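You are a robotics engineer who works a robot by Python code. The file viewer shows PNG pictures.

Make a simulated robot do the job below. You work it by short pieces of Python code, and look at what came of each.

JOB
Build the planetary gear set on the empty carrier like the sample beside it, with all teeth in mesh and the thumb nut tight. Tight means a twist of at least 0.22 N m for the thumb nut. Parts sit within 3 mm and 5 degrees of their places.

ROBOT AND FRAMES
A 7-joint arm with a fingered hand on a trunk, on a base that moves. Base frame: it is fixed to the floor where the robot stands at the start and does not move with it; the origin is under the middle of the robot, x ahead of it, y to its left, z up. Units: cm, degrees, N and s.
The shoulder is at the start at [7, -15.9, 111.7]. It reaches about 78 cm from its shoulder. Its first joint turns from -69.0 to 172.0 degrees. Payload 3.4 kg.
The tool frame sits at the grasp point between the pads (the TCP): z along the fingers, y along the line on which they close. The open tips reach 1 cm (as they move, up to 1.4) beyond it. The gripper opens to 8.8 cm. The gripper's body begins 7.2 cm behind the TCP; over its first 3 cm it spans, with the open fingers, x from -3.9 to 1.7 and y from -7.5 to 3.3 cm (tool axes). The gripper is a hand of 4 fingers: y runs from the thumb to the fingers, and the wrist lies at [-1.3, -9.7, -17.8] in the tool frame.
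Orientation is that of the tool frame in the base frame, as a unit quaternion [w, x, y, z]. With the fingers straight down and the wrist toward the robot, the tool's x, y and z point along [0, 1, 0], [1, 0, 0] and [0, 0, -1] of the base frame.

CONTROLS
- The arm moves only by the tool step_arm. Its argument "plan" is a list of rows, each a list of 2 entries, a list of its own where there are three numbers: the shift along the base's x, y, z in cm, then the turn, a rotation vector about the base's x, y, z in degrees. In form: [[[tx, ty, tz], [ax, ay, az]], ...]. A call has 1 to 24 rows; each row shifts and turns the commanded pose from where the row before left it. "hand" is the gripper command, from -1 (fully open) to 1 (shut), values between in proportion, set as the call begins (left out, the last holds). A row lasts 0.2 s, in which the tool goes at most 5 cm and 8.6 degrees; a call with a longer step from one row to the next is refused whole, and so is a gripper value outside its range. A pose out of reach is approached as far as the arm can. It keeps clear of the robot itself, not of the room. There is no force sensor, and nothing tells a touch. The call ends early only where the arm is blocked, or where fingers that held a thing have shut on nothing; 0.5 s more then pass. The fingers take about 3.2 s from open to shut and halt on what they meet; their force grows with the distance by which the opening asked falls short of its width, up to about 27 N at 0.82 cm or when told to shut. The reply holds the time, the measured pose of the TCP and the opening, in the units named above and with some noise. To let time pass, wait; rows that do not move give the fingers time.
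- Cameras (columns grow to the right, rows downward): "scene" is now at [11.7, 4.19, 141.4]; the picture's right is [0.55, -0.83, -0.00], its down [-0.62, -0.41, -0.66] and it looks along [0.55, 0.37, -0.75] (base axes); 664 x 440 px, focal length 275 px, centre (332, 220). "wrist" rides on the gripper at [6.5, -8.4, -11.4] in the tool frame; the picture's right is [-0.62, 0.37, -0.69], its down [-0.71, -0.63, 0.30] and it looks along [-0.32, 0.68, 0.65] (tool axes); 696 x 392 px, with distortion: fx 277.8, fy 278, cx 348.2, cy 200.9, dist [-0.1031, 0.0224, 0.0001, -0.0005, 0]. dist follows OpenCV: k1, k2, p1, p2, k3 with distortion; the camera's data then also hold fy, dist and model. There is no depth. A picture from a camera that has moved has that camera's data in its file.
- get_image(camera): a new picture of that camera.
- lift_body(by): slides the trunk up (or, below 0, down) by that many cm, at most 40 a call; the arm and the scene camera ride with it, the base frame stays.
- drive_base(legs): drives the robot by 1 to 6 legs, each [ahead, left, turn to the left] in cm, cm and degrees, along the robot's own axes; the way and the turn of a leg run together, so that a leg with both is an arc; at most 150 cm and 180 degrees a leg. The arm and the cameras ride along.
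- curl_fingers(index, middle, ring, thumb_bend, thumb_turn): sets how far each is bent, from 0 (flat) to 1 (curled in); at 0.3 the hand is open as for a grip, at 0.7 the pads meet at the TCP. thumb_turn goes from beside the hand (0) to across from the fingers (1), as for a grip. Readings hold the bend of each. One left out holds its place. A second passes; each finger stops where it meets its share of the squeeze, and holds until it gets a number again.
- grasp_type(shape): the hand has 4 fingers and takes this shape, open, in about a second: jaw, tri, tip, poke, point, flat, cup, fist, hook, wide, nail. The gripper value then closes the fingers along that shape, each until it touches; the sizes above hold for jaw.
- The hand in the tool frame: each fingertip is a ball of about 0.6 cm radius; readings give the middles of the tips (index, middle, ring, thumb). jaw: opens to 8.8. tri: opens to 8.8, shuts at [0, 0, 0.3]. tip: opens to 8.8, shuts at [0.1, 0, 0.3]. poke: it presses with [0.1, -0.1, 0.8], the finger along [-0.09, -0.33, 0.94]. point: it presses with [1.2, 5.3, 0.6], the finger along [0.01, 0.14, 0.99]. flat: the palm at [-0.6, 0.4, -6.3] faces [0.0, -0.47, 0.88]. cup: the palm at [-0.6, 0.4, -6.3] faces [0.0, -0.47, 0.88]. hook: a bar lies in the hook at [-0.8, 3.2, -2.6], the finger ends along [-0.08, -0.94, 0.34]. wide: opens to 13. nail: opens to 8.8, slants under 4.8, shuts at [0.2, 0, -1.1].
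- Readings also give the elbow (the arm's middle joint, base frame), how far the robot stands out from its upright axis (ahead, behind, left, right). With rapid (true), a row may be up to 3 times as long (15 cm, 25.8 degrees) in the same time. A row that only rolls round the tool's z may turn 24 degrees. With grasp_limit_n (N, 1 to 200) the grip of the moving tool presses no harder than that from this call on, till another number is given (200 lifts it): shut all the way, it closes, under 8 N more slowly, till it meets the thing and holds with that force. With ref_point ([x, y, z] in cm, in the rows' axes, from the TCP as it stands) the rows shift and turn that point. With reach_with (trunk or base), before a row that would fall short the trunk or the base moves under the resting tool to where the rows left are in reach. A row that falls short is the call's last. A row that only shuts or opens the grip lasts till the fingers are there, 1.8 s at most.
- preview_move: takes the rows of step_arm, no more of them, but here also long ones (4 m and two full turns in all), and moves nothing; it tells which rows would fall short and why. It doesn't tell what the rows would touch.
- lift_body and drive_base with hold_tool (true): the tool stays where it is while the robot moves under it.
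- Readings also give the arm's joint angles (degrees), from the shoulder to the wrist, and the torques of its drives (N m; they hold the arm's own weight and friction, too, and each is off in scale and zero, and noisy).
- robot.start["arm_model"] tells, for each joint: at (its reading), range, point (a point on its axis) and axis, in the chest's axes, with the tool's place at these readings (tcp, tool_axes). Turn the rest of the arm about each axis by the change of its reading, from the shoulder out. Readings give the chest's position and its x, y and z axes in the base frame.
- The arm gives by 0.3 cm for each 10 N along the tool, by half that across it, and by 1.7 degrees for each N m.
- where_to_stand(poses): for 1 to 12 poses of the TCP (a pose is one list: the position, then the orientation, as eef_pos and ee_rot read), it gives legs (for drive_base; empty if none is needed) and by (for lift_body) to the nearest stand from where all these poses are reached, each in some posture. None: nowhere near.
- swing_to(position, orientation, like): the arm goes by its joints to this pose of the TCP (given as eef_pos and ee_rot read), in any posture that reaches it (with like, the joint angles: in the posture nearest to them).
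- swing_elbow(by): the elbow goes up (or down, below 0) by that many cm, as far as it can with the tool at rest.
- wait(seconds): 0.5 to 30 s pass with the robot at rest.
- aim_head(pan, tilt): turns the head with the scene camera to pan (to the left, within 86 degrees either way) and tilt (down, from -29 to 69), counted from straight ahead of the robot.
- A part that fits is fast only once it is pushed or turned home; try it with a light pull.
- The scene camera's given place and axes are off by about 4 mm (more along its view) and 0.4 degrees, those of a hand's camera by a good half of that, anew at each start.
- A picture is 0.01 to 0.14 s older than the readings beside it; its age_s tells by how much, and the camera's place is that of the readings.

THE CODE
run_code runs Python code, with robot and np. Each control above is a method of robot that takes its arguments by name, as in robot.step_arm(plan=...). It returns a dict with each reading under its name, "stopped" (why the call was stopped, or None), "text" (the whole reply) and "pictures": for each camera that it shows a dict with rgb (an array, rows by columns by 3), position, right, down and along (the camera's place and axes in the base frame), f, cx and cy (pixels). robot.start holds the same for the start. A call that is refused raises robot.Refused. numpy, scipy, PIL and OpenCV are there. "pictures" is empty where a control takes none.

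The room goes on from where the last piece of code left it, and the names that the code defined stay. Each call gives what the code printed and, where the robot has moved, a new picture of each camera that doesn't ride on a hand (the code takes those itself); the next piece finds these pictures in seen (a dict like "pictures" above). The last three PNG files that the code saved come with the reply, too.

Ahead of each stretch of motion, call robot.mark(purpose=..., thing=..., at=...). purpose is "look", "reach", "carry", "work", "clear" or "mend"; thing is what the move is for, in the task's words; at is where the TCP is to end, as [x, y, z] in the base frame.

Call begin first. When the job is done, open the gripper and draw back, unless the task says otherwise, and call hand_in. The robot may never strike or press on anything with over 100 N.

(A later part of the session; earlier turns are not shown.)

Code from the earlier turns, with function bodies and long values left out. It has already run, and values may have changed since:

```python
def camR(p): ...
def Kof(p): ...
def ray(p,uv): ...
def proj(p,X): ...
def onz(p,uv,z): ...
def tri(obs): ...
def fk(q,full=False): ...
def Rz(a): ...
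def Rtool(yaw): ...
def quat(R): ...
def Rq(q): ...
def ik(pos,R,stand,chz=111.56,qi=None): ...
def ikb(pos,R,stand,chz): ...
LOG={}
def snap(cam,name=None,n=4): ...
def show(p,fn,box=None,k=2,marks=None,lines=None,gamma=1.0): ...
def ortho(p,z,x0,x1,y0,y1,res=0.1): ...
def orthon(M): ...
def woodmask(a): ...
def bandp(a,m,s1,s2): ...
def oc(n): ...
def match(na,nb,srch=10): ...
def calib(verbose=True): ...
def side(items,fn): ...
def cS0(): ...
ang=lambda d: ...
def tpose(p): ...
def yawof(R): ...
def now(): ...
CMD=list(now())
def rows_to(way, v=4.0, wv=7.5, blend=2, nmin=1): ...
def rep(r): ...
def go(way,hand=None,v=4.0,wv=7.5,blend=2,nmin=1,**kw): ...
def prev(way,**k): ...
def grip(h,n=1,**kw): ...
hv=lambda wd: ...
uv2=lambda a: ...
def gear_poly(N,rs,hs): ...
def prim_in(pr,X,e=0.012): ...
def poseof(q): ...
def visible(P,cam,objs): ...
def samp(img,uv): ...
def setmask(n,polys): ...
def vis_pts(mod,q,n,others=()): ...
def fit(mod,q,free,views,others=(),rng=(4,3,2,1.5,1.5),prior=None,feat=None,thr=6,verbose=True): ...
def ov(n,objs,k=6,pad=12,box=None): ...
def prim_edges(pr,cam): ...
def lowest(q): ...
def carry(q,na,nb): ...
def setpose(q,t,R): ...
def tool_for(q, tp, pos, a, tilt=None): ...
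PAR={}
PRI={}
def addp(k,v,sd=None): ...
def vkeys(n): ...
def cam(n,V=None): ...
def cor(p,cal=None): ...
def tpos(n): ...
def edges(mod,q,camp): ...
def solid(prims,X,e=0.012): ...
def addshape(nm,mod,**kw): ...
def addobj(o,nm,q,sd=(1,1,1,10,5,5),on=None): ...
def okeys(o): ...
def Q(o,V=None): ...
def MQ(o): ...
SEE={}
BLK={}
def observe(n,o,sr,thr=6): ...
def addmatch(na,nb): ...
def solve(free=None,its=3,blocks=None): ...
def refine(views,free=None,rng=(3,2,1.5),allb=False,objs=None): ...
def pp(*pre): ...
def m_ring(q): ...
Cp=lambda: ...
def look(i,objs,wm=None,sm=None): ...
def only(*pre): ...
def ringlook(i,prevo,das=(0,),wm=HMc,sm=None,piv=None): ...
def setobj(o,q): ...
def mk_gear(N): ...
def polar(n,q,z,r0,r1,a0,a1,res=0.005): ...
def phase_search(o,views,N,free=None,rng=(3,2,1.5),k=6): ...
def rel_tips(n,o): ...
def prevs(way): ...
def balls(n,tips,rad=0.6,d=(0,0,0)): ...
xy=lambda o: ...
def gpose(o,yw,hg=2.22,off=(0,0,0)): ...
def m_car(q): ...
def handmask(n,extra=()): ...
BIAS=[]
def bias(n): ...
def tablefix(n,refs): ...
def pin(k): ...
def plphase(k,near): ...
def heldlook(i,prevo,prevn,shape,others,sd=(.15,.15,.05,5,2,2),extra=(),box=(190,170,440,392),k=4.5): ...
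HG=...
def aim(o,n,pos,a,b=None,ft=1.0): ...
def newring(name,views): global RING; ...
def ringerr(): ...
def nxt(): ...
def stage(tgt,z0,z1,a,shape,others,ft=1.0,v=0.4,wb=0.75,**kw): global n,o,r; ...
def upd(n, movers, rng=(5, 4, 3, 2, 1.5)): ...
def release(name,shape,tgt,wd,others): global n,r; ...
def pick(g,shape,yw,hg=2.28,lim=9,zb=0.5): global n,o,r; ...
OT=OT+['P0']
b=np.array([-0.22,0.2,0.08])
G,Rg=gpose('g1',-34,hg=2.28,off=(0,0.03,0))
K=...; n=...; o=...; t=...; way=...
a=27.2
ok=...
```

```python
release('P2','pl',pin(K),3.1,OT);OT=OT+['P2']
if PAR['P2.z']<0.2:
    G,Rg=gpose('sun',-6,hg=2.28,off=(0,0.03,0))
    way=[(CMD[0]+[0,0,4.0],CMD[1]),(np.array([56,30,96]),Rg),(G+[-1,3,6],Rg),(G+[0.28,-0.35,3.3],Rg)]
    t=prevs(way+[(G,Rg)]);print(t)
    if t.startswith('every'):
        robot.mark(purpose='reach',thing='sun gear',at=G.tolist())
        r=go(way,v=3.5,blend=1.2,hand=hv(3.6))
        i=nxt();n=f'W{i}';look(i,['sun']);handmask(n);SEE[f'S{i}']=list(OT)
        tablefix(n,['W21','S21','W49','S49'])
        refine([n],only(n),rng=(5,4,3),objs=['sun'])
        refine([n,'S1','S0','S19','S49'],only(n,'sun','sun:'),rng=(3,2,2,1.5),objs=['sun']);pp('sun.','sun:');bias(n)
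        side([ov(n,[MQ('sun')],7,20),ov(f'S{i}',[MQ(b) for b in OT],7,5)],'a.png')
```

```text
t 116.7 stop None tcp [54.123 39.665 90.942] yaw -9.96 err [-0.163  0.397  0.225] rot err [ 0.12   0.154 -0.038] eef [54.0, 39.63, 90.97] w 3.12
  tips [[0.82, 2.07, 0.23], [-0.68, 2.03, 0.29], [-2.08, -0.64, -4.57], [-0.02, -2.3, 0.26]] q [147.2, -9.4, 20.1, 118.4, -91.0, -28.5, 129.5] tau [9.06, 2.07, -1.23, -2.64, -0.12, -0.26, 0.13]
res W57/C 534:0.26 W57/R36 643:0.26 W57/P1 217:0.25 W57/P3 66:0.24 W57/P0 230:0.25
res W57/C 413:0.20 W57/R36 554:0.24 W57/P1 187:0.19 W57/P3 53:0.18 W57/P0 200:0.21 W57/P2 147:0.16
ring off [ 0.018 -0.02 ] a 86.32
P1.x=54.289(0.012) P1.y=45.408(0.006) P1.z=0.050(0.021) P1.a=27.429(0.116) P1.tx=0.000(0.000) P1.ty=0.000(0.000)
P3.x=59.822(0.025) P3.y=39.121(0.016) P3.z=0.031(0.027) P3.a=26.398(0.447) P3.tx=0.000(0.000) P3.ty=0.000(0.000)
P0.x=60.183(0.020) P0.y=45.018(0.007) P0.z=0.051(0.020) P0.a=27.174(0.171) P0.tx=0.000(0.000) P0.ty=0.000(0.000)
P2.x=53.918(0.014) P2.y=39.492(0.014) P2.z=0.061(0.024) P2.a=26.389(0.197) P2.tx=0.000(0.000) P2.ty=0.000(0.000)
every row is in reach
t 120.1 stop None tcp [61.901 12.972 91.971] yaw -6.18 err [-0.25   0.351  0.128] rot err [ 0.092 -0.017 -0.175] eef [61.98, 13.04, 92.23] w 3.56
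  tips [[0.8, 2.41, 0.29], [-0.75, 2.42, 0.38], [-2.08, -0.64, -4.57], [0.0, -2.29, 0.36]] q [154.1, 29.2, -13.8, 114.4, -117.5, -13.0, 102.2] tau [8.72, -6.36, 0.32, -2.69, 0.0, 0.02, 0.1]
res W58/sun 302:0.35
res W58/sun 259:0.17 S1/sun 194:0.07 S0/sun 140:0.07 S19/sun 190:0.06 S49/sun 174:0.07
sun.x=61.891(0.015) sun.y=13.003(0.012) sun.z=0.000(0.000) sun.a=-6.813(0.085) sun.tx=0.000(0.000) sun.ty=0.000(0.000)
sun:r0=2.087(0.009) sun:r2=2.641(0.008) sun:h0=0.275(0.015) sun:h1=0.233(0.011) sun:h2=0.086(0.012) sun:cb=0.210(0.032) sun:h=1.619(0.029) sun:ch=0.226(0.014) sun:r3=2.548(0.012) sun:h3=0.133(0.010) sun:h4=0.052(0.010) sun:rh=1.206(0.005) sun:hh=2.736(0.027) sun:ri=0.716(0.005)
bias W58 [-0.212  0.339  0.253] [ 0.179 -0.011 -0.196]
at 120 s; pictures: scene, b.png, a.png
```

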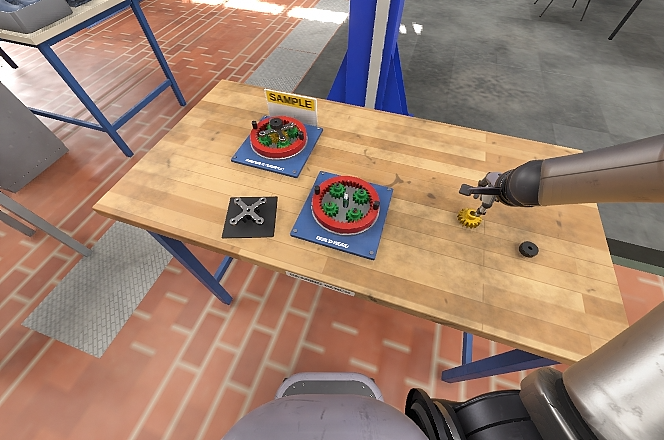

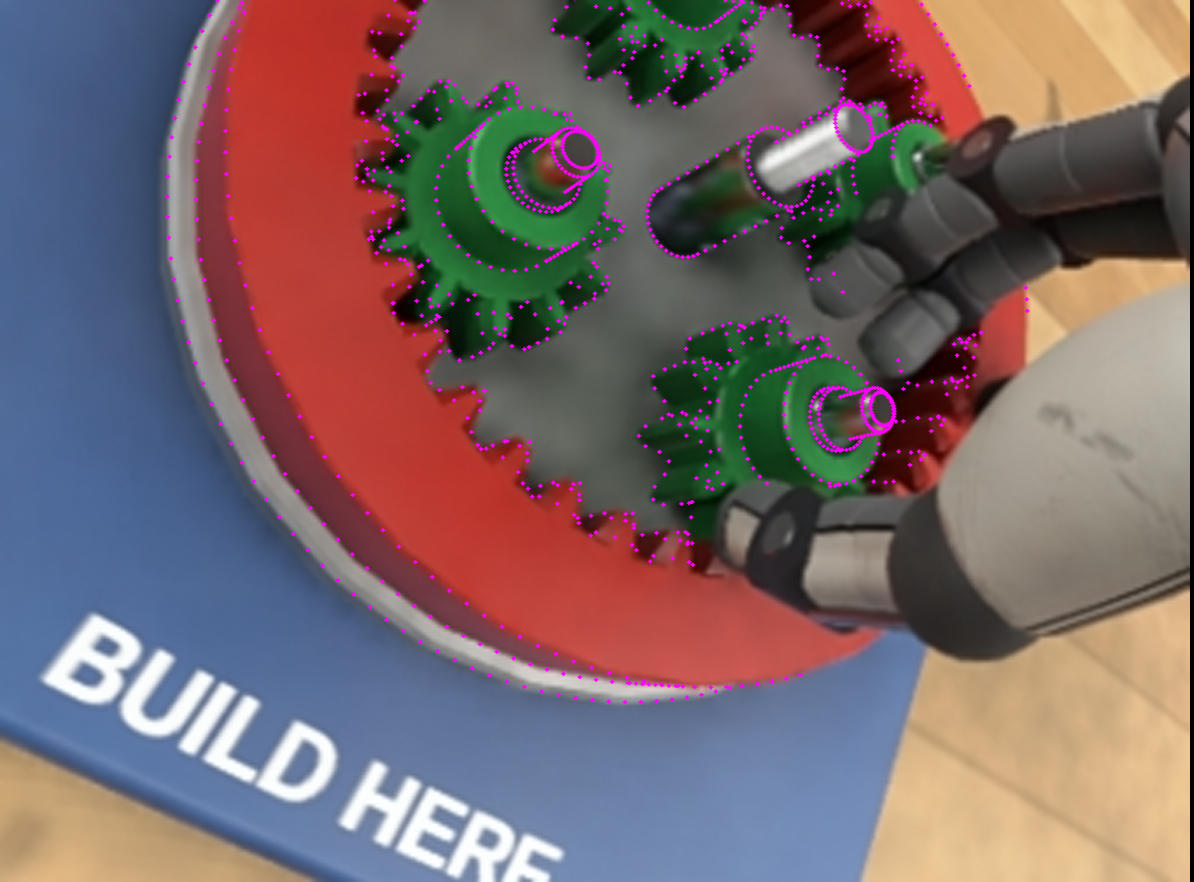

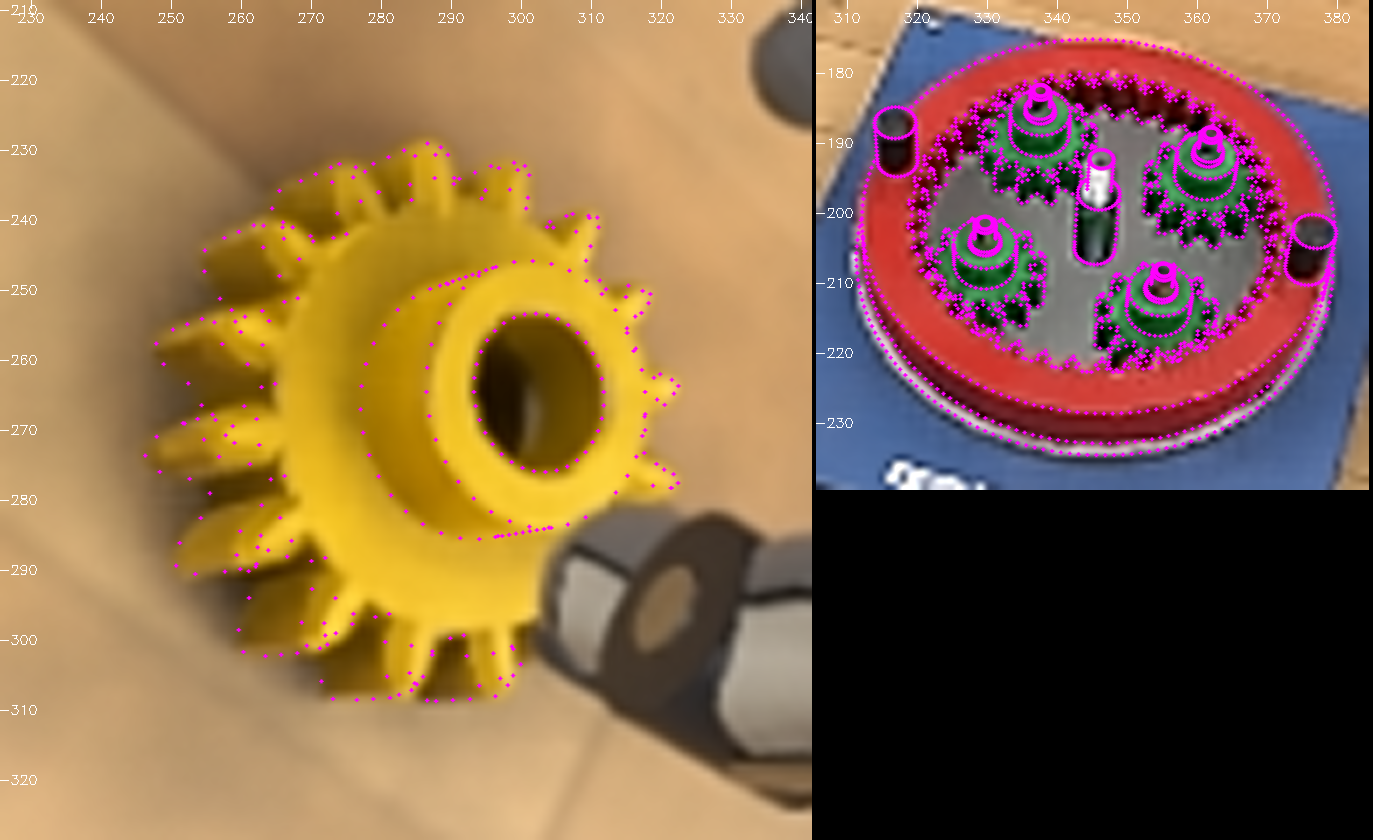

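```python
for k in('h','hh','cb','ch'): PRI['sun:'+k]=(PAR['pl:'+k],0.008)
refine([n,'S1','S0','S19','S49'],only(n,'sun','sun:'),rng=(2,1.5),objs=['sun']);BIAS.pop();bias(n)
def sunphase(near):
    v=[]
    for k in range(4):
        ph=PAR['C.a']+90*k;e=(PAR[f'P{k}.a']-(ph+180)+15)%30-15;v.append(near+(ph-0.75*e+11.25-near+11.25)%22.5-11.25)
    print('sun phases',np.array(v));return float(np.mean(v))
if pick('sun','sun',-6,zb=0.85):
    a=sunphase(Q(o)['a'])
    H_=aim(o,n,Cp()+[0,0,5.55],a,np.array([-0.29,0.37,0.2]),ft=0.5)
    way=[(CMD[0]+[0,0.3,3],CMD[1]),(np.array([60,26,97.5]),H_[1]),(H_[0]+[0.3,-2,1.6],H_[1]),(H_[0]+[0,0,1.0],H_[1]),H_];t=prevs(way+[(H_[0]-[0,0,5.4],H_[1])]);print(t)
    if t.startswith('every'):
        robot.mark(purpose='carry',thing='sun gear',at=(H_[0]-[0,0,5.4]).tolist())
        r=go(way,v=3.5,blend=1.5)
        o,n=heldlook(nxt(),o,n,'sun',OT,box=(150,150,440,392),k=4);print(poseof(Q(o))[0]-Cp(),a)
```

```text
res W58/sun 254:0.17 S1/sun 196:0.07 S0/sun 138:0.07 S19/sun 190:0.07 S49/sun 170:0.07
bias W58 [-0.21   0.343  0.249] [ 0.169 -0.016 -0.203]
t 121.5 stop None tcp [61.79  13.162 88.473] yaw -6.33 err [-0.293  0.58   0.163] rot err [ 0.092 -0.111 -0.325] eef [61.93, 13.14, 88.69] w 3.56
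  tips [[0.8, 2.41, 0.29], [-0.75, 2.42, 0.38], [-2.08, -0.64, -4.57], [0.0, -2.29, 0.36]] q [149.6, 39.2, -8.3, 113.8, -127.3, -21.1, 105.1] tau [8.13, -5.64, 1.05, -1.72, -0.15, -0.13, 0.12]
res W59/sun 205:0.19
bias W59 [-0.243  0.515  0.247] [ 0.158 -0.058 -0.204]
>> at grip [-0.064  0.142  0.015]
t 124.4 stop None tcp [61.736 13.198 88.48 ] yaw -6.34 err [-0.347  0.616  0.169] rot err [ 0.132 -0.049 -0.339] eef [61.88, 13.17, 88.69] w 1.65
  tips [[0.79, 1.04, 0.32], [-0.79, 1.36, 0.31], [-2.11, -0.35, -5.39], [-0.03, -1.72, 0.15]] q [149.7, 39.1, -8.3, 113.9, -127.2, -21.0, 105.1] tau [7.64, -6.0, 0.37, -1.4, 0.06, 0.04, 0.0]
res W60/h60 101:0.32
h60.x=61.975(0.021) h60.y=13.013(0.027) h60.z=85.950(0.024) h60.a=-5.947(0.318) h60.tx=0.463(0.509) h60.ty=2.886(0.444)
bias W60 [-0.296  0.552  0.252] [ 0.182 -0.012 -0.194]
sun phases [-4.009 -4.2   -3.42  -3.427]
every row is in reach
t 127.3 stop None tcp [56.774 42.457 95.876] yaw -3.75 err [-0.307  0.451 -0.004] rot err [-0.071  0.167  0.067] eef [56.82, 42.62, 95.9] w 1.7
  tips [[0.79, 1.04, 0.32], [-0.68, 1.33, 0.31], [-2.11, -0.35, -5.39], [-0.03, -1.72, 0.15]] q [149.8, -5.6, 23.0, 110.9, -78.9, -30.6, 107.5] tau [9.27, 1.75, -1.16, -3.67, -0.31, -0.03, 0.15]
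res W61/C 264:0.23 W61/R36 579:0.23 W61/P1 189:0.21 W61/P0 187:0.27 W61/P2 202:0.19
res W61/C 256:0.19 W61/R36 567:0.24 W61/P1 183:0.21 W61/P0 184:0.25 W61/P2 194:0.18 W61/h61 106:0.30
h61.x=57.184(0.025) h61.y=42.060(0.020) h61.z=93.288(0.028) h61.a=-4.450(0.298) h61.tx=-4.111(0.412) h61.ty=-0.621(0.395)
slip [ 0.135 -0.225 -0.035 -0.668 -4.009 -2.052]
bias W61 [-0.294  0.415  0.049] [-0.149 -0.031 -0.202]
[ 0.133 -0.196  5.365] -3.764112176765665
at 127 s; pictures: scene, b.png, a.png
```

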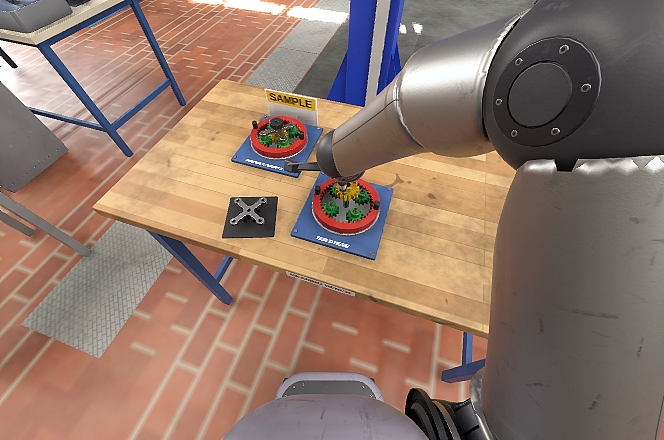

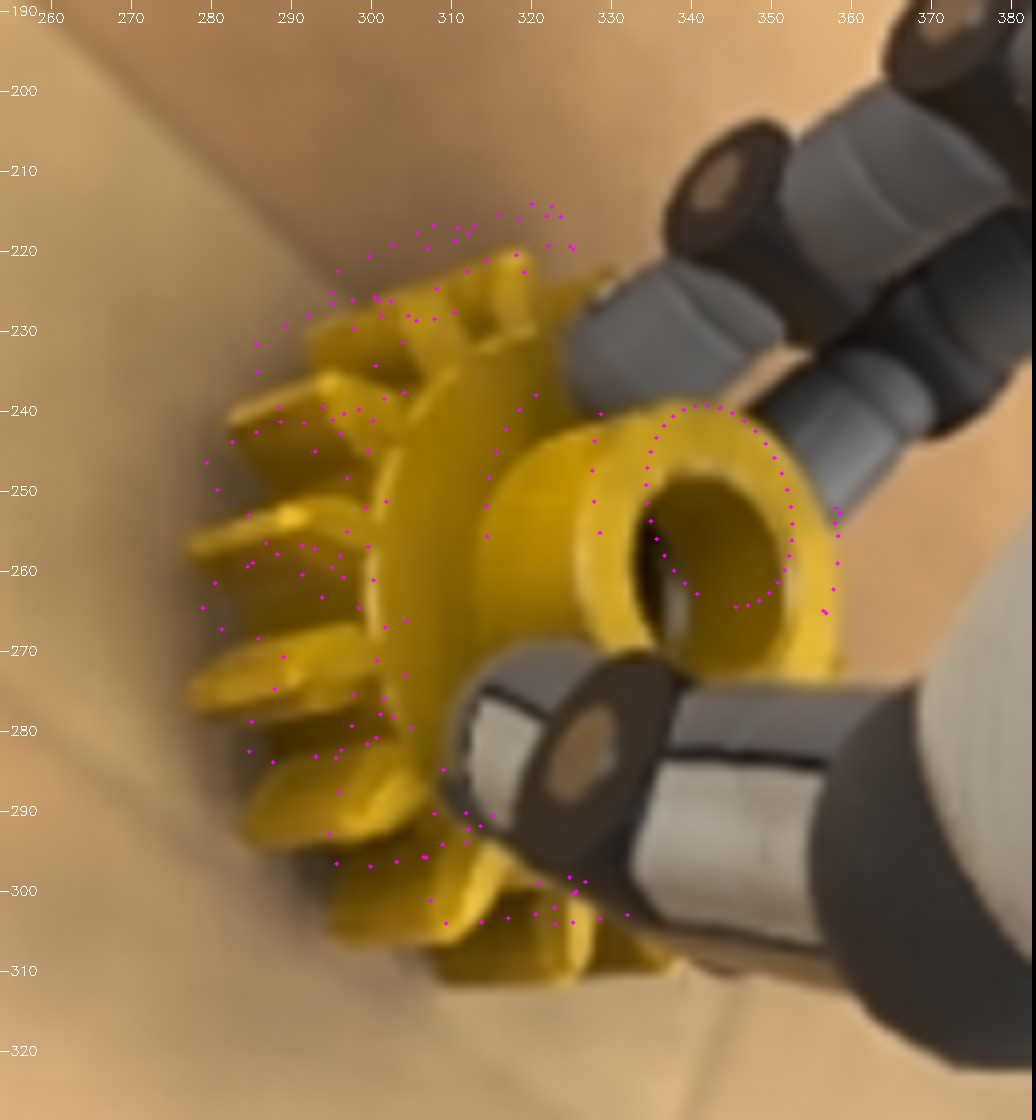

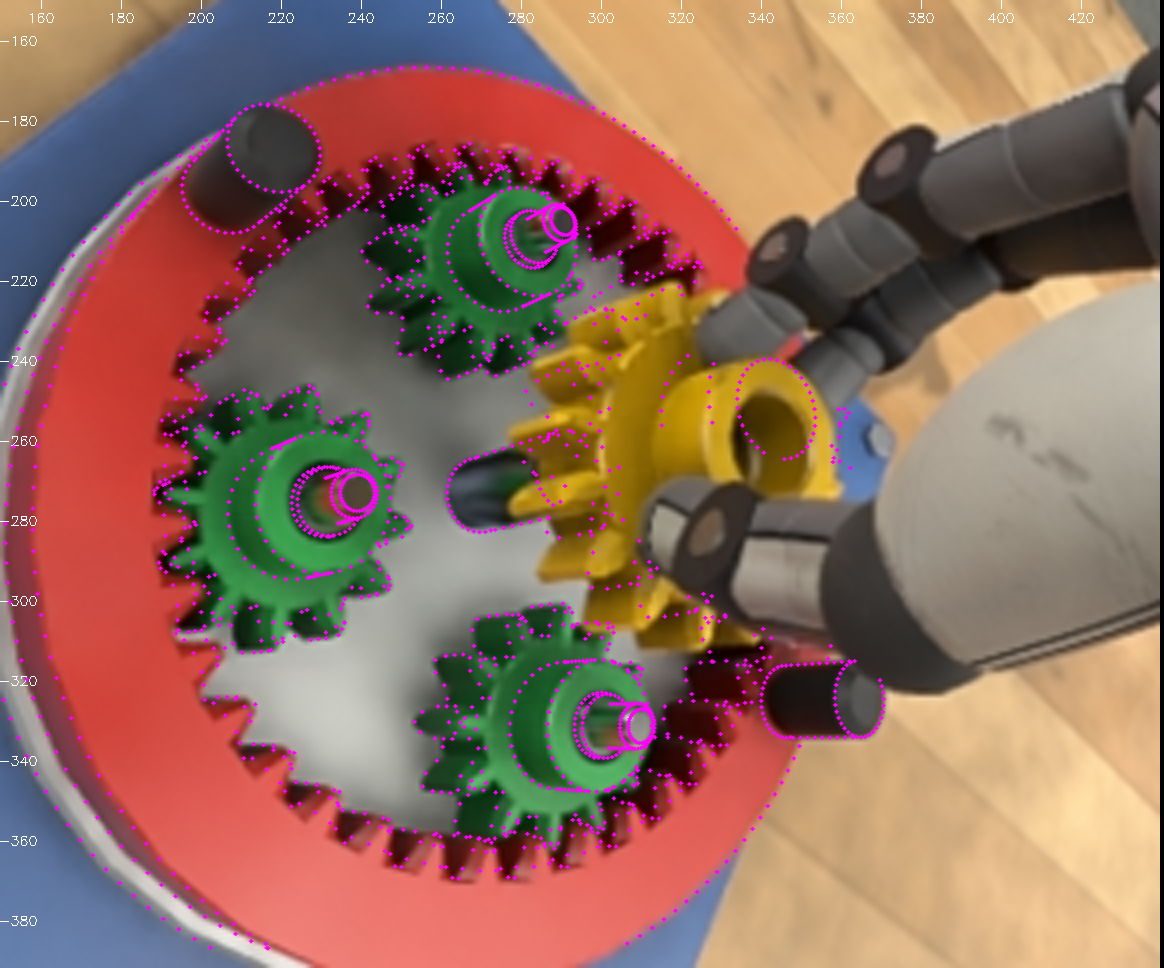

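```python
HS=[[(306,278),(316,265),(332,265),(341,271),(364,271),(370,250),(400,225),(440,212),(696,212),(696,392),(440,392),(440,305),(400,324),(378,328),(355,312),(338,310),(322,302),(306,290)],HG[1]]
setmask('W60',HS);setmask('W61',HS)
c=onz(cam('W60'),(342,260.5),PAR['Z']+PAR['sun:hh'])
addobj('h60','sun',dict(x=c[0],y=c[1],z=PAR['Z'],a=-18),(.3,.3,.02,20,1,1));phase_search('h60',['W60'],16)
refine(['W60'],only('W60','h60'),rng=(3,2,1.5));pp('h60.')
addobj('h61','sun',carry(Q('h60'),tpos('W60'),tpos('W61')),(.15,.15,.04,5,2,2))
SEE['S61']=OT+['h61'];setmask('S61',[[(300,150),(380,150),(380,182),(356,182),(352,190),(338,190),(334,180),(300,178)]])
refine(['W61','S61'],only('W61','S61','h61'),rng=(4,3,2,1.5));pp('h61.');BIAS.pop();bias('W61')
upd('W61',OT[1:],rng=(2,1.5));refine(['W61','S61'],only('W61','S61','h61'),rng=(1.5,));a=sunphase(Q(o)['a']);print(poseof(Q(o))[0]-Cp(),a,Q(o)['a'])
side([ov('W60',[MQ('h60')],6,12),ov('W61',[MQ('h61')],6,12),ov('S61',[MQ('h61')],8,5)],'a.png')
```

```text
4.7:88  8.4:92  12.1:88  15.5:89  21.2:132  21.2:131  
res W60/h60 183:0.14
h60.x=61.600(0.011) h60.y=12.884(0.013) h60.z=85.974(0.014) h60.a=-1.301(0.155) h60.tx=-0.006(0.234) h60.ty=-0.341(0.234)
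res W61/C 256:0.21 W61/R36 564:0.24 W61/P1 184:0.20 W61/P0 187:0.25 W61/P2 191:0.18 W61/h61 183:0.23 S61/C 235:0.07 S61/R36 453:0.12 S61/P1 97:0.06 S61/P3 97:0.08 S61/P0 41:0.12 S61/P2 92:0.08 S61/h61 70:0.13
h61.x=56.668(0.013) h61.y=42.144(0.012) h61.z=93.371(0.016) h61.a=1.733(0.157) h61.tx=-0.812(0.224) h61.ty=-2.340(0.244)
bias W61 [-0.293  0.415  0.048] [-0.15  -0.025 -0.199]
res W61/C 256:0.19 W61/R36 561:0.18 W61/P1 187:0.17 W61/P0 191:0.19 W61/P2 192:0.17 W61/h61 184:0.22
ring off [ 0.009 -0.031] a 86.56
P1.x=54.283(0.011) P1.y=45.400(0.009) P1.z=0.058(0.033) P1.a=27.643(0.140) P1.tx=0.000(0.000) P1.ty=0.000(0.000)
P3.x=59.822(0.025) P3.y=39.121(0.016) P3.z=0.031(0.027) P3.a=26.398(0.447) P3.tx=0.000(0.000) P3.ty=0.000(0.000)
P0.x=60.176(0.020) P0.y=45.032(0.011) P0.z=0.088(0.033) P0.a=27.326(0.202) P0.tx=0.000(0.000) P0.ty=0.000(0.000)
P2.x=53.921(0.010) P2.y=39.477(0.017) P2.z=0.075(0.031) P2.a=26.383(0.159) P2.tx=0.000(0.000) P2.ty=0.000(0.000)
res W61/C 257:0.19 W61/R36 559:0.18 W61/P1 188:0.17 W61/P0 189:0.18 W61/P2 192:0.18 W61/h61 183:0.22 S61/C 343:0.09 S61/h61 69:0.13
sun phases [-4.123 -4.361 -3.416 -3.427]
[-0.394 -0.11   5.467] -3.8315947314500045 1.9454715737360422
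at 127 s; pictures: a.png
```

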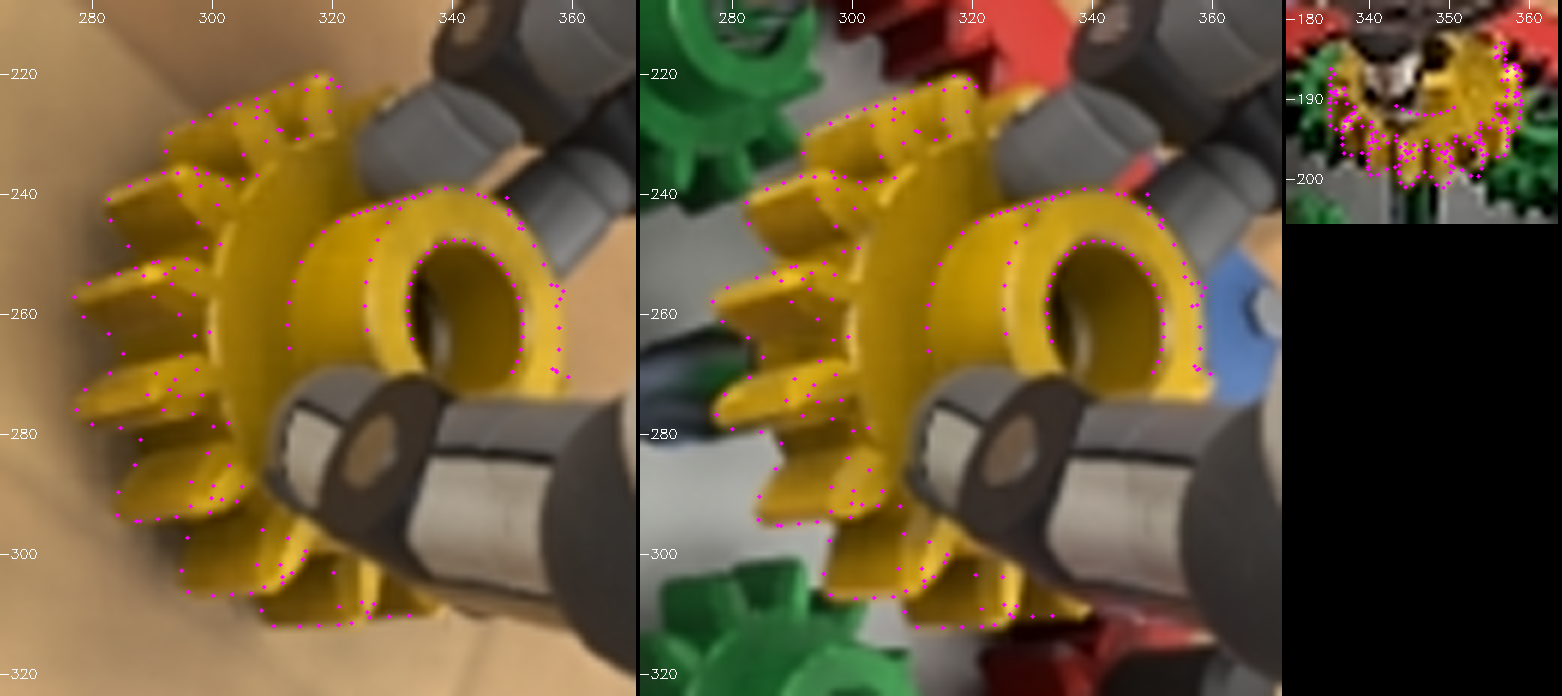

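```python
HGP=HG;HG=HS
ok=stage(Cp(),5.1,3.35,a,'sun',OT,wb=1,v=0.5) and stage(Cp(),3.22,2.1,a,'sun',OT,v=0.3,wb=0.85)
print(ok)
```

```text
t 129.0 stop None tcp [57.352 42.571 93.937] yaw -9.62 err [-0.244  0.521  0.17 ] rot err [-0.062  0.03  -0.016] eef [57.35, 42.58, 94.04] w 1.6
  tips [[0.79, 1.04, 0.32], [-0.68, 1.33, 0.31], [-2.11, -0.35, -5.39], [-0.07, -1.66, 0.21]] q [145.7, -6.9, 22.4, 107.4, -74.8, -32.6, 108.9] tau [9.67, 1.65, -1.24, -3.26, -0.28, -0.04, 0.14]
res W62/C 306:0.20 W62/R36 567:0.20 W62/P1 198:0.16 W62/P3 8:0.75 W62/P0 175:0.18 W62/P2 185:0.20
res W62/C 290:0.17 W62/R36 549:0.22 W62/P1 193:0.14 W62/P3 5:0.50 W62/P0 181:0.18 W62/P2 178:0.23 W62/h62 190:0.18
h62.x=57.000(0.011) h62.y=42.148(0.012) h62.z=91.478(0.018) h62.a=-2.213(0.146) h62.tx=-2.055(0.221) h62.ty=0.657(0.236)
slip [-0.05  -0.099  0.024  1.648 -1.928  0.807]
bias W62 [-0.303  0.41   0.23 ] [-0.259 -0.151 -0.031]
>> err [-0.051 -0.108  3.555] da 1.6 tilt -2.1 0.7 OK
t 130.6 stop None tcp [57.296 42.604 92.532] yaw -10.94 err [-0.328  0.545  0.206] rot err [ 0.201 -0.08   0.243] eef [57.32, 42.56, 92.68] w 1.68
  tips [[0.74, 1.06, 0.33], [-0.68, 1.33, 0.31], [-2.11, -0.35, -5.39], [-0.07, -1.66, 0.21]] q [145.0, -9.9, 19.8, 108.6, -78.2, -28.0, 117.0] tau [9.72, 1.92, -1.71, -2.83, -0.25, -0.05, 0.15]
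res W63/C 326:0.22 W63/R36 548:0.22 W63/P1 202:0.15 W63/P3 21:0.27 W63/P0 163:0.23 W63/P2 182:0.25
res W63/C 317:0.22 W63/R36 526:0.19 W63/P1 195:0.15 W63/P3 21:0.25 W63/P0 167:0.24 W63/P2 176:0.25 W63/h63 182:0.22
h63.x=56.988(0.011) h63.y=42.291(0.011) h63.z=90.045(0.017) h63.a=-4.547(0.141) h63.tx=0.235(0.221) h63.ty=-0.141(0.235)
slip [-0.037  0.008  0.04  -0.932 -0.048 -0.088]
bias W63 [-0.331  0.426  0.214] [ 0.003 -0.201  0.166]
>> err [-0.063  0.035  2.121] da -0.7 tilt 0.2 -0.1 OK
True
at 131 s; pictures: scene, a.png
```

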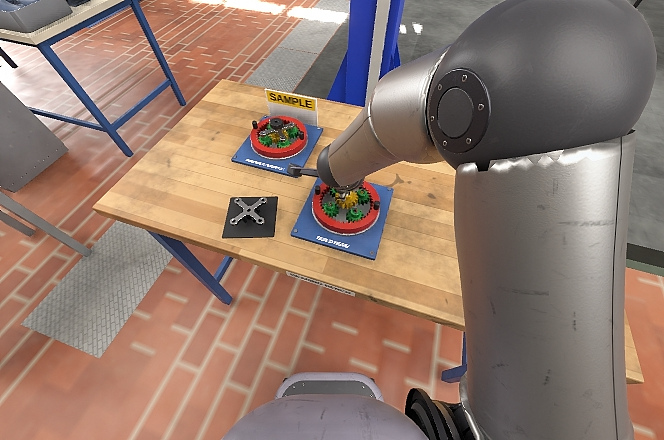

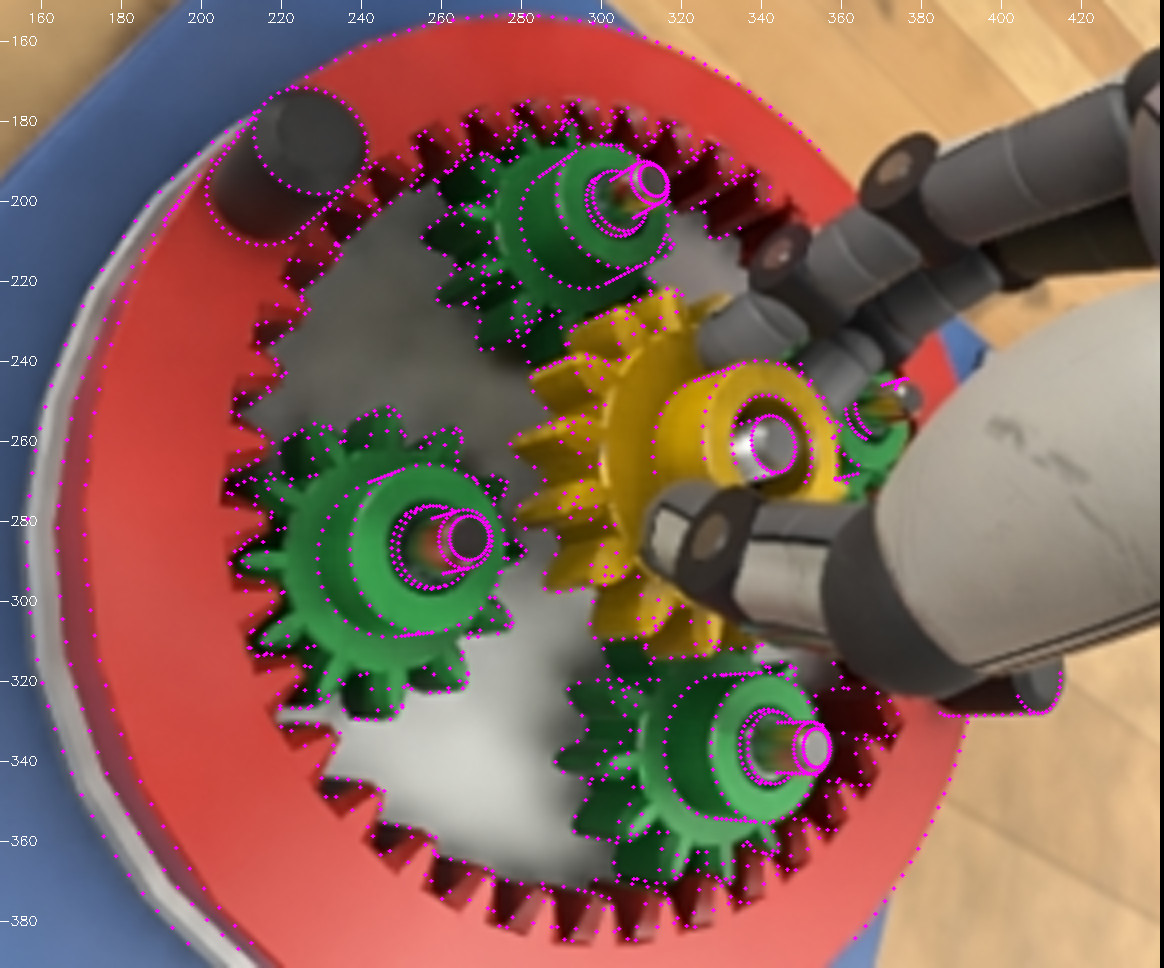

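```python
tg=Cp()+[-0.03,0.02,0]
ok=stage(tg,1.8,0.95,a,'sun',OT,ft=0.5,wb=1,v=0.3) and stage(tg,0.8,0.2,a,'sun',OT,ft=0.5,v=0.4,wb=1)
print(ok)
if ok:
    release('SUN','sun',Cp(),3.5,OT);OT=OT+['SUN']
```

```text
t 132.0 stop None tcp [57.33  42.562 91.335] yaw -10.51 err [-0.327  0.509  0.182] rot err [ 0.197 -0.046 -0.041] eef [57.32, 42.6, 91.37] w 1.69
  tips [[0.74, 1.06, 0.33], [-0.7, 1.26, 0.24], [-2.11, -0.35, -5.39], [-0.07, -1.66, 0.21]] q [143.2, -10.6, 19.1, 108.4, -81.4, -27.1, 120.1] tau [9.96, 1.82, -1.69, -3.58, -0.26, -0.14, 0.15]
res W64/C 330:0.23 W64/R36 542:0.26 W64/P1 199:0.23 W64/P3 14:0.68 W64/P0 183:0.23 W64/P2 173:0.42
res W64/C 316:0.22 W64/R36 516:0.25 W64/P1 194:0.20 W64/P3 11:0.48 W64/P0 181:0.22 W64/P2 167:0.38 W64/h64 165:0.14
h64.x=57.027(0.012) h64.y=42.276(0.012) h64.z=88.809(0.019) h64.a=-4.724(0.144) h64.tx=-0.006(0.231) h64.ty=0.033(0.241)
slip [-0.009 -0.017  0.005 -0.721 -0.274  0.085]
bias W64 [-0.314  0.437  0.147] [ 0.135 -0.193 -0.006]
>> err [0.007 0.    0.886] da -0.9 tilt -0.0 0.0 OK
t 133.0 stop None tcp [57.288 42.535 90.576] yaw -9.73 err [-0.358  0.477  0.108] rot err [-0.122 -0.115 -0.148] eef [57.38, 42.56, 90.77] w 1.7
  tips [[0.54, 0.97, 0.3], [-0.7, 1.26, 0.24], [-2.11, -0.35, -5.39], [-0.07, -1.66, 0.21]] q [142.5, -11.6, 18.4, 108.3, -82.8, -26.0, 121.3] tau [10.22, 1.91, -1.99, -3.67, -0.19, -0.31, 0.11]
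res W65/C 339:0.24 W65/R36 538:0.26 W65/P1 199:0.20 W65/P3 5:0.13 W65/P0 182:0.24 W65/P2 173:0.50
res W65/C 325:0.22 W65/R36 502:0.25 W65/P1 194:0.20 W65/P3 5:0.25 W65/P0 170:0.24 W65/P2 164:0.50 W65/h65 154:0.14
h65.x=57.036(0.013) h65.y=42.273(0.013) h65.z=88.215(0.019) h65.a=-4.004(0.156) h65.tx=-0.355(0.241) h65.ty=-0.128(0.248)
slip [-0.011  0.01   0.014 -0.15  -0.041 -0.042]
bias W65 [-0.292  0.439  0.225] [-0.193 -0.301 -0.032]
>> err [ 0.016 -0.003  0.291] da -0.2 tilt -0.4 -0.1 OK
True
t 134.2 stop None tcp [57.325 42.513 90.585] yaw -9.76 err [-0.321  0.456  0.117] rot err [-0.113 -0.115 -0.174] eef [57.41, 42.54, 90.78] w 3.38
  tips [[0.7, 2.28, 0.32], [-0.72, 2.32, 0.3], [-2.08, -0.67, -4.66], [0.05, -2.41, 0.33]] q [142.5, -11.6, 18.4, 108.3, -82.8, -26.0, 121.2] tau [10.06, 2.37, -1.45, -2.79, -0.19, -0.18, 0.1]
res W66/C 405:0.29 W66/R36 588:0.29 W66/P1 246:0.24 W66/P3 47:0.35 W66/P0 210:0.28 W66/P2 124:0.37
res W66/C 298:0.22 W66/R36 487:0.24 W66/P1 181:0.15 W66/P3 37:0.33 W66/P0 183:0.19 W66/P2 114:0.23 W66/SUN 148:0.23
ring off [ 0.025 -0.02 ] a 86.48
P1.x=54.303(0.007) P1.y=45.418(0.007) P1.z=0.055(0.019) P1.a=27.481(0.112) P1.tx=0.000(0.000) P1.ty=0.000(0.000)
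P3.x=59.832(0.022) P3.y=39.117(0.022) P3.z=0.011(0.028) P3.a=24.326(0.552) P3.tx=0.000(0.000) P3.ty=0.000(0.000)
P0.x=60.186(0.017) P0.y=45.051(0.010) P0.z=0.081(0.023) P0.a=27.357(0.174) P0.tx=0.000(0.000) P0.ty=0.000(0.000)
P2.x=53.907(0.008) P2.y=39.500(0.021) P2.z=0.035(0.027) P2.a=26.960(0.205) P2.tx=0.000(0.000) P2.ty=0.000(0.000)
SUN.x=57.059(0.013) SUN.y=42.263(0.013) SUN.z=0.047(0.024) SUN.a=-3.630(0.127) SUN.tx=0.000(0.000) SUN.ty=0.000(0.000)
at 134 s; pictures: scene, a.png, b.png
```

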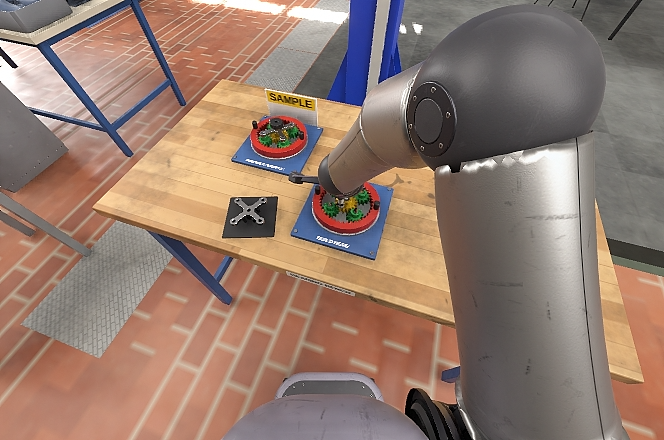

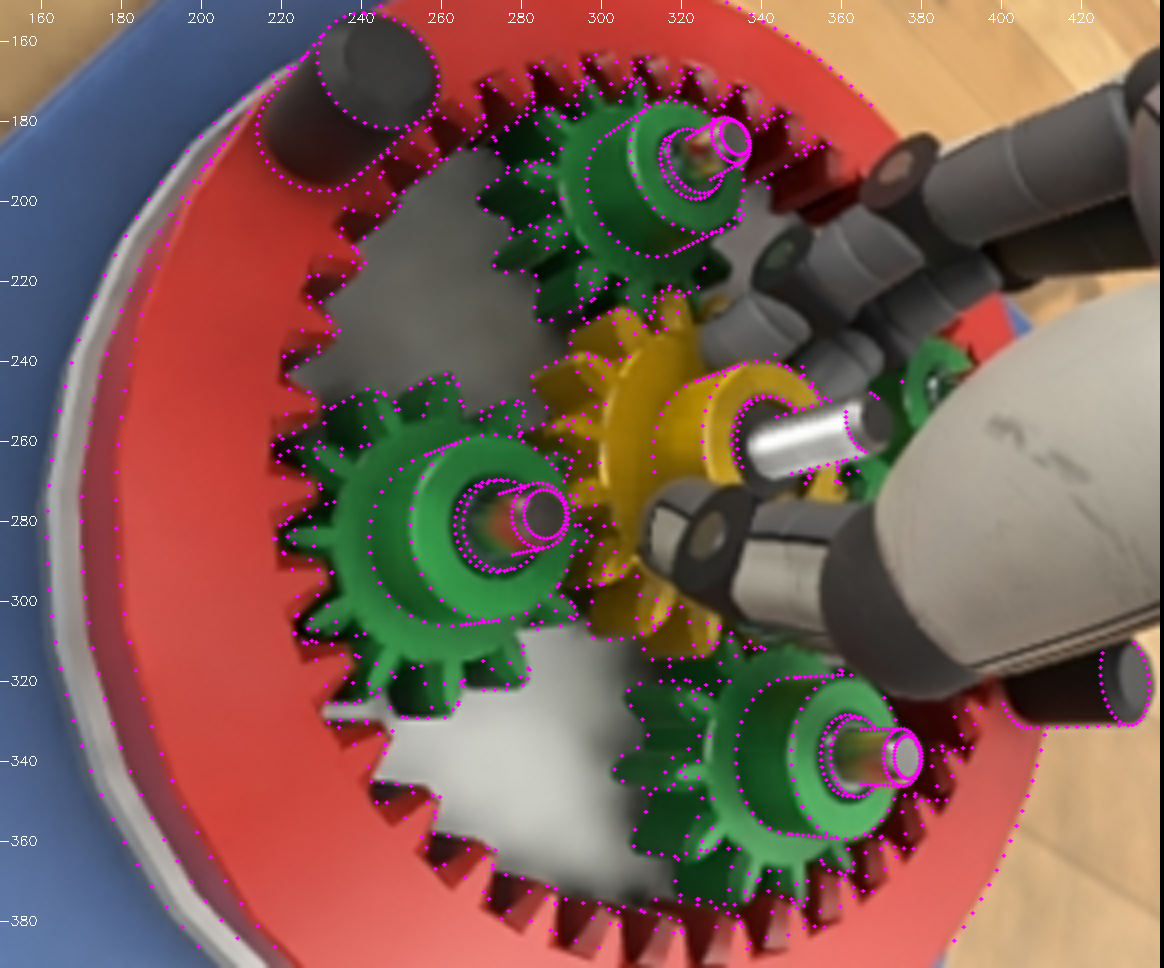

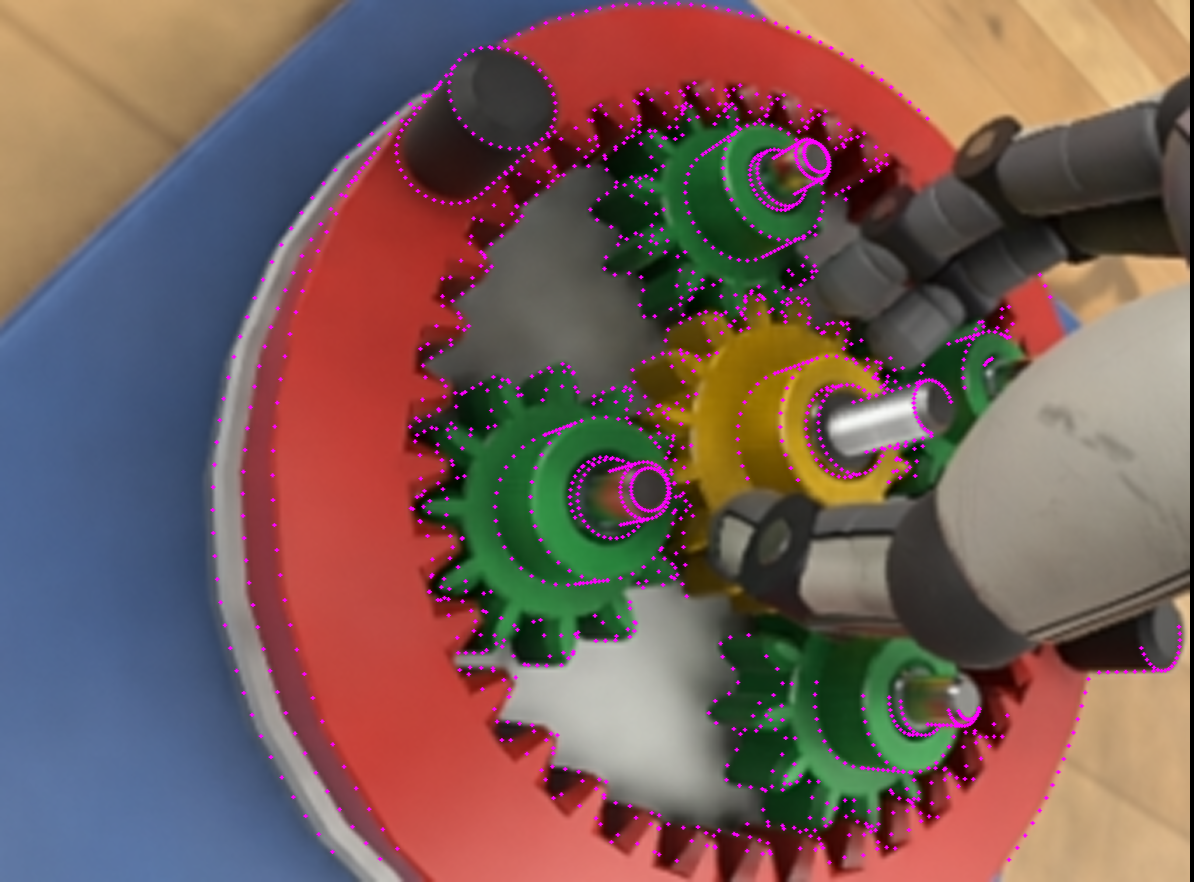

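```python
def m_sp(q):
    L=[('top',('hole',0,0,q['rc'],0,q['t']))]
    for k in range(4):
        u=4.2*uv2(90*k);L+=[('bar',90*k,0.0,3.7,q['hw'],0,q['t']),('cyl',u[0],u[1],q['rb'],0,q['t']),('top',('hole',u[0],u[1],q['ri'],0,q['t']))]
    return L
addshape('sp',m_sp,rc=(.45,.05),t=(.7,.15),hw=(.6,.1),rb=(.9,.1),ri=(.4,.05))
k_=np.array([tri([(cam('S0'),a_),(cam('S1'),b_)])[0] for a_,b_ in[((229,167.6),(231,213)),((247,171.2),(255.7,217.5)),((236.7,183.5),(245.6,240)),((218.5,179.9),(220.3,235.2))]])
c=k_.mean(0);print(c,ang(k_[0]-k_[2]),ang(k_[1]-k_[3]))
addobj('sp','sp',dict(x=c[0],y=c[1],z=c[2]-0.7,a=62),(.5,.5,.5,5,None,None))
vs=['S0','S1','S21','S49','S58','W7','W9']
for v_ in vs: SEE[v_]=SEE[v_]+['sp']
refine(vs,only('sp'),rng=(5,4,3),objs=['sp']);refine(vs,only('sp','sp:'),rng=(3,2,1.5),objs=['sp']);pp('sp.','sp:')
for v_ in LOG:
    if v_[0]=='W' and v_ in SEE:
        uv=proj(cam(v_),c)
        if 0<uv[0]<696 and 10<uv[1]<392 and (c-LOG[v_]['position'])@LOG[v_]['along']>3: print(v_,uv.round(0),end=';')
side([ov('W7',[MQ('sp')],6,25),ov('S21',[MQ('sp')],10,8)],'a.png')
show(LOG['W20'],'b.png',(60,0,300,140),6,gamma=0.7)
```

```text
[49.389 63.871 88.528] 61.668130677366285 -27.826132008993905
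res S0/sp 418:0.10 S1/sp 482:0.06 S21/sp 483:0.07 S49/sp 441:0.12 S58/sp 439:0.12 W7/sp 239:0.25 W9/sp 141:0.28
res S0/sp 386:0.06 S1/sp 468:0.05 S21/sp 463:0.06 S49/sp 427:0.09 S58/sp 428:0.09 W7/sp 219:0.19 W9/sp 128:0.21
sp.x=49.341(0.004) sp.y=63.778(0.009) sp.z=87.910(0.011) sp.a=61.658(0.052) sp.tx=0.000(0.000) sp.ty=0.000(0.000)
sp:rc=0.396(0.024) sp:t=0.725(0.007) sp:hw=0.599(0.004) sp:rb=0.890(0.003) sp:ri=0.414(0.005)
W20 [192.  50.];W24 [200.  36.];W25 [223.  33.];W26 [228.  24.];W27 [238.  11.];
at 134 s; pictures: a.png, b.png
```

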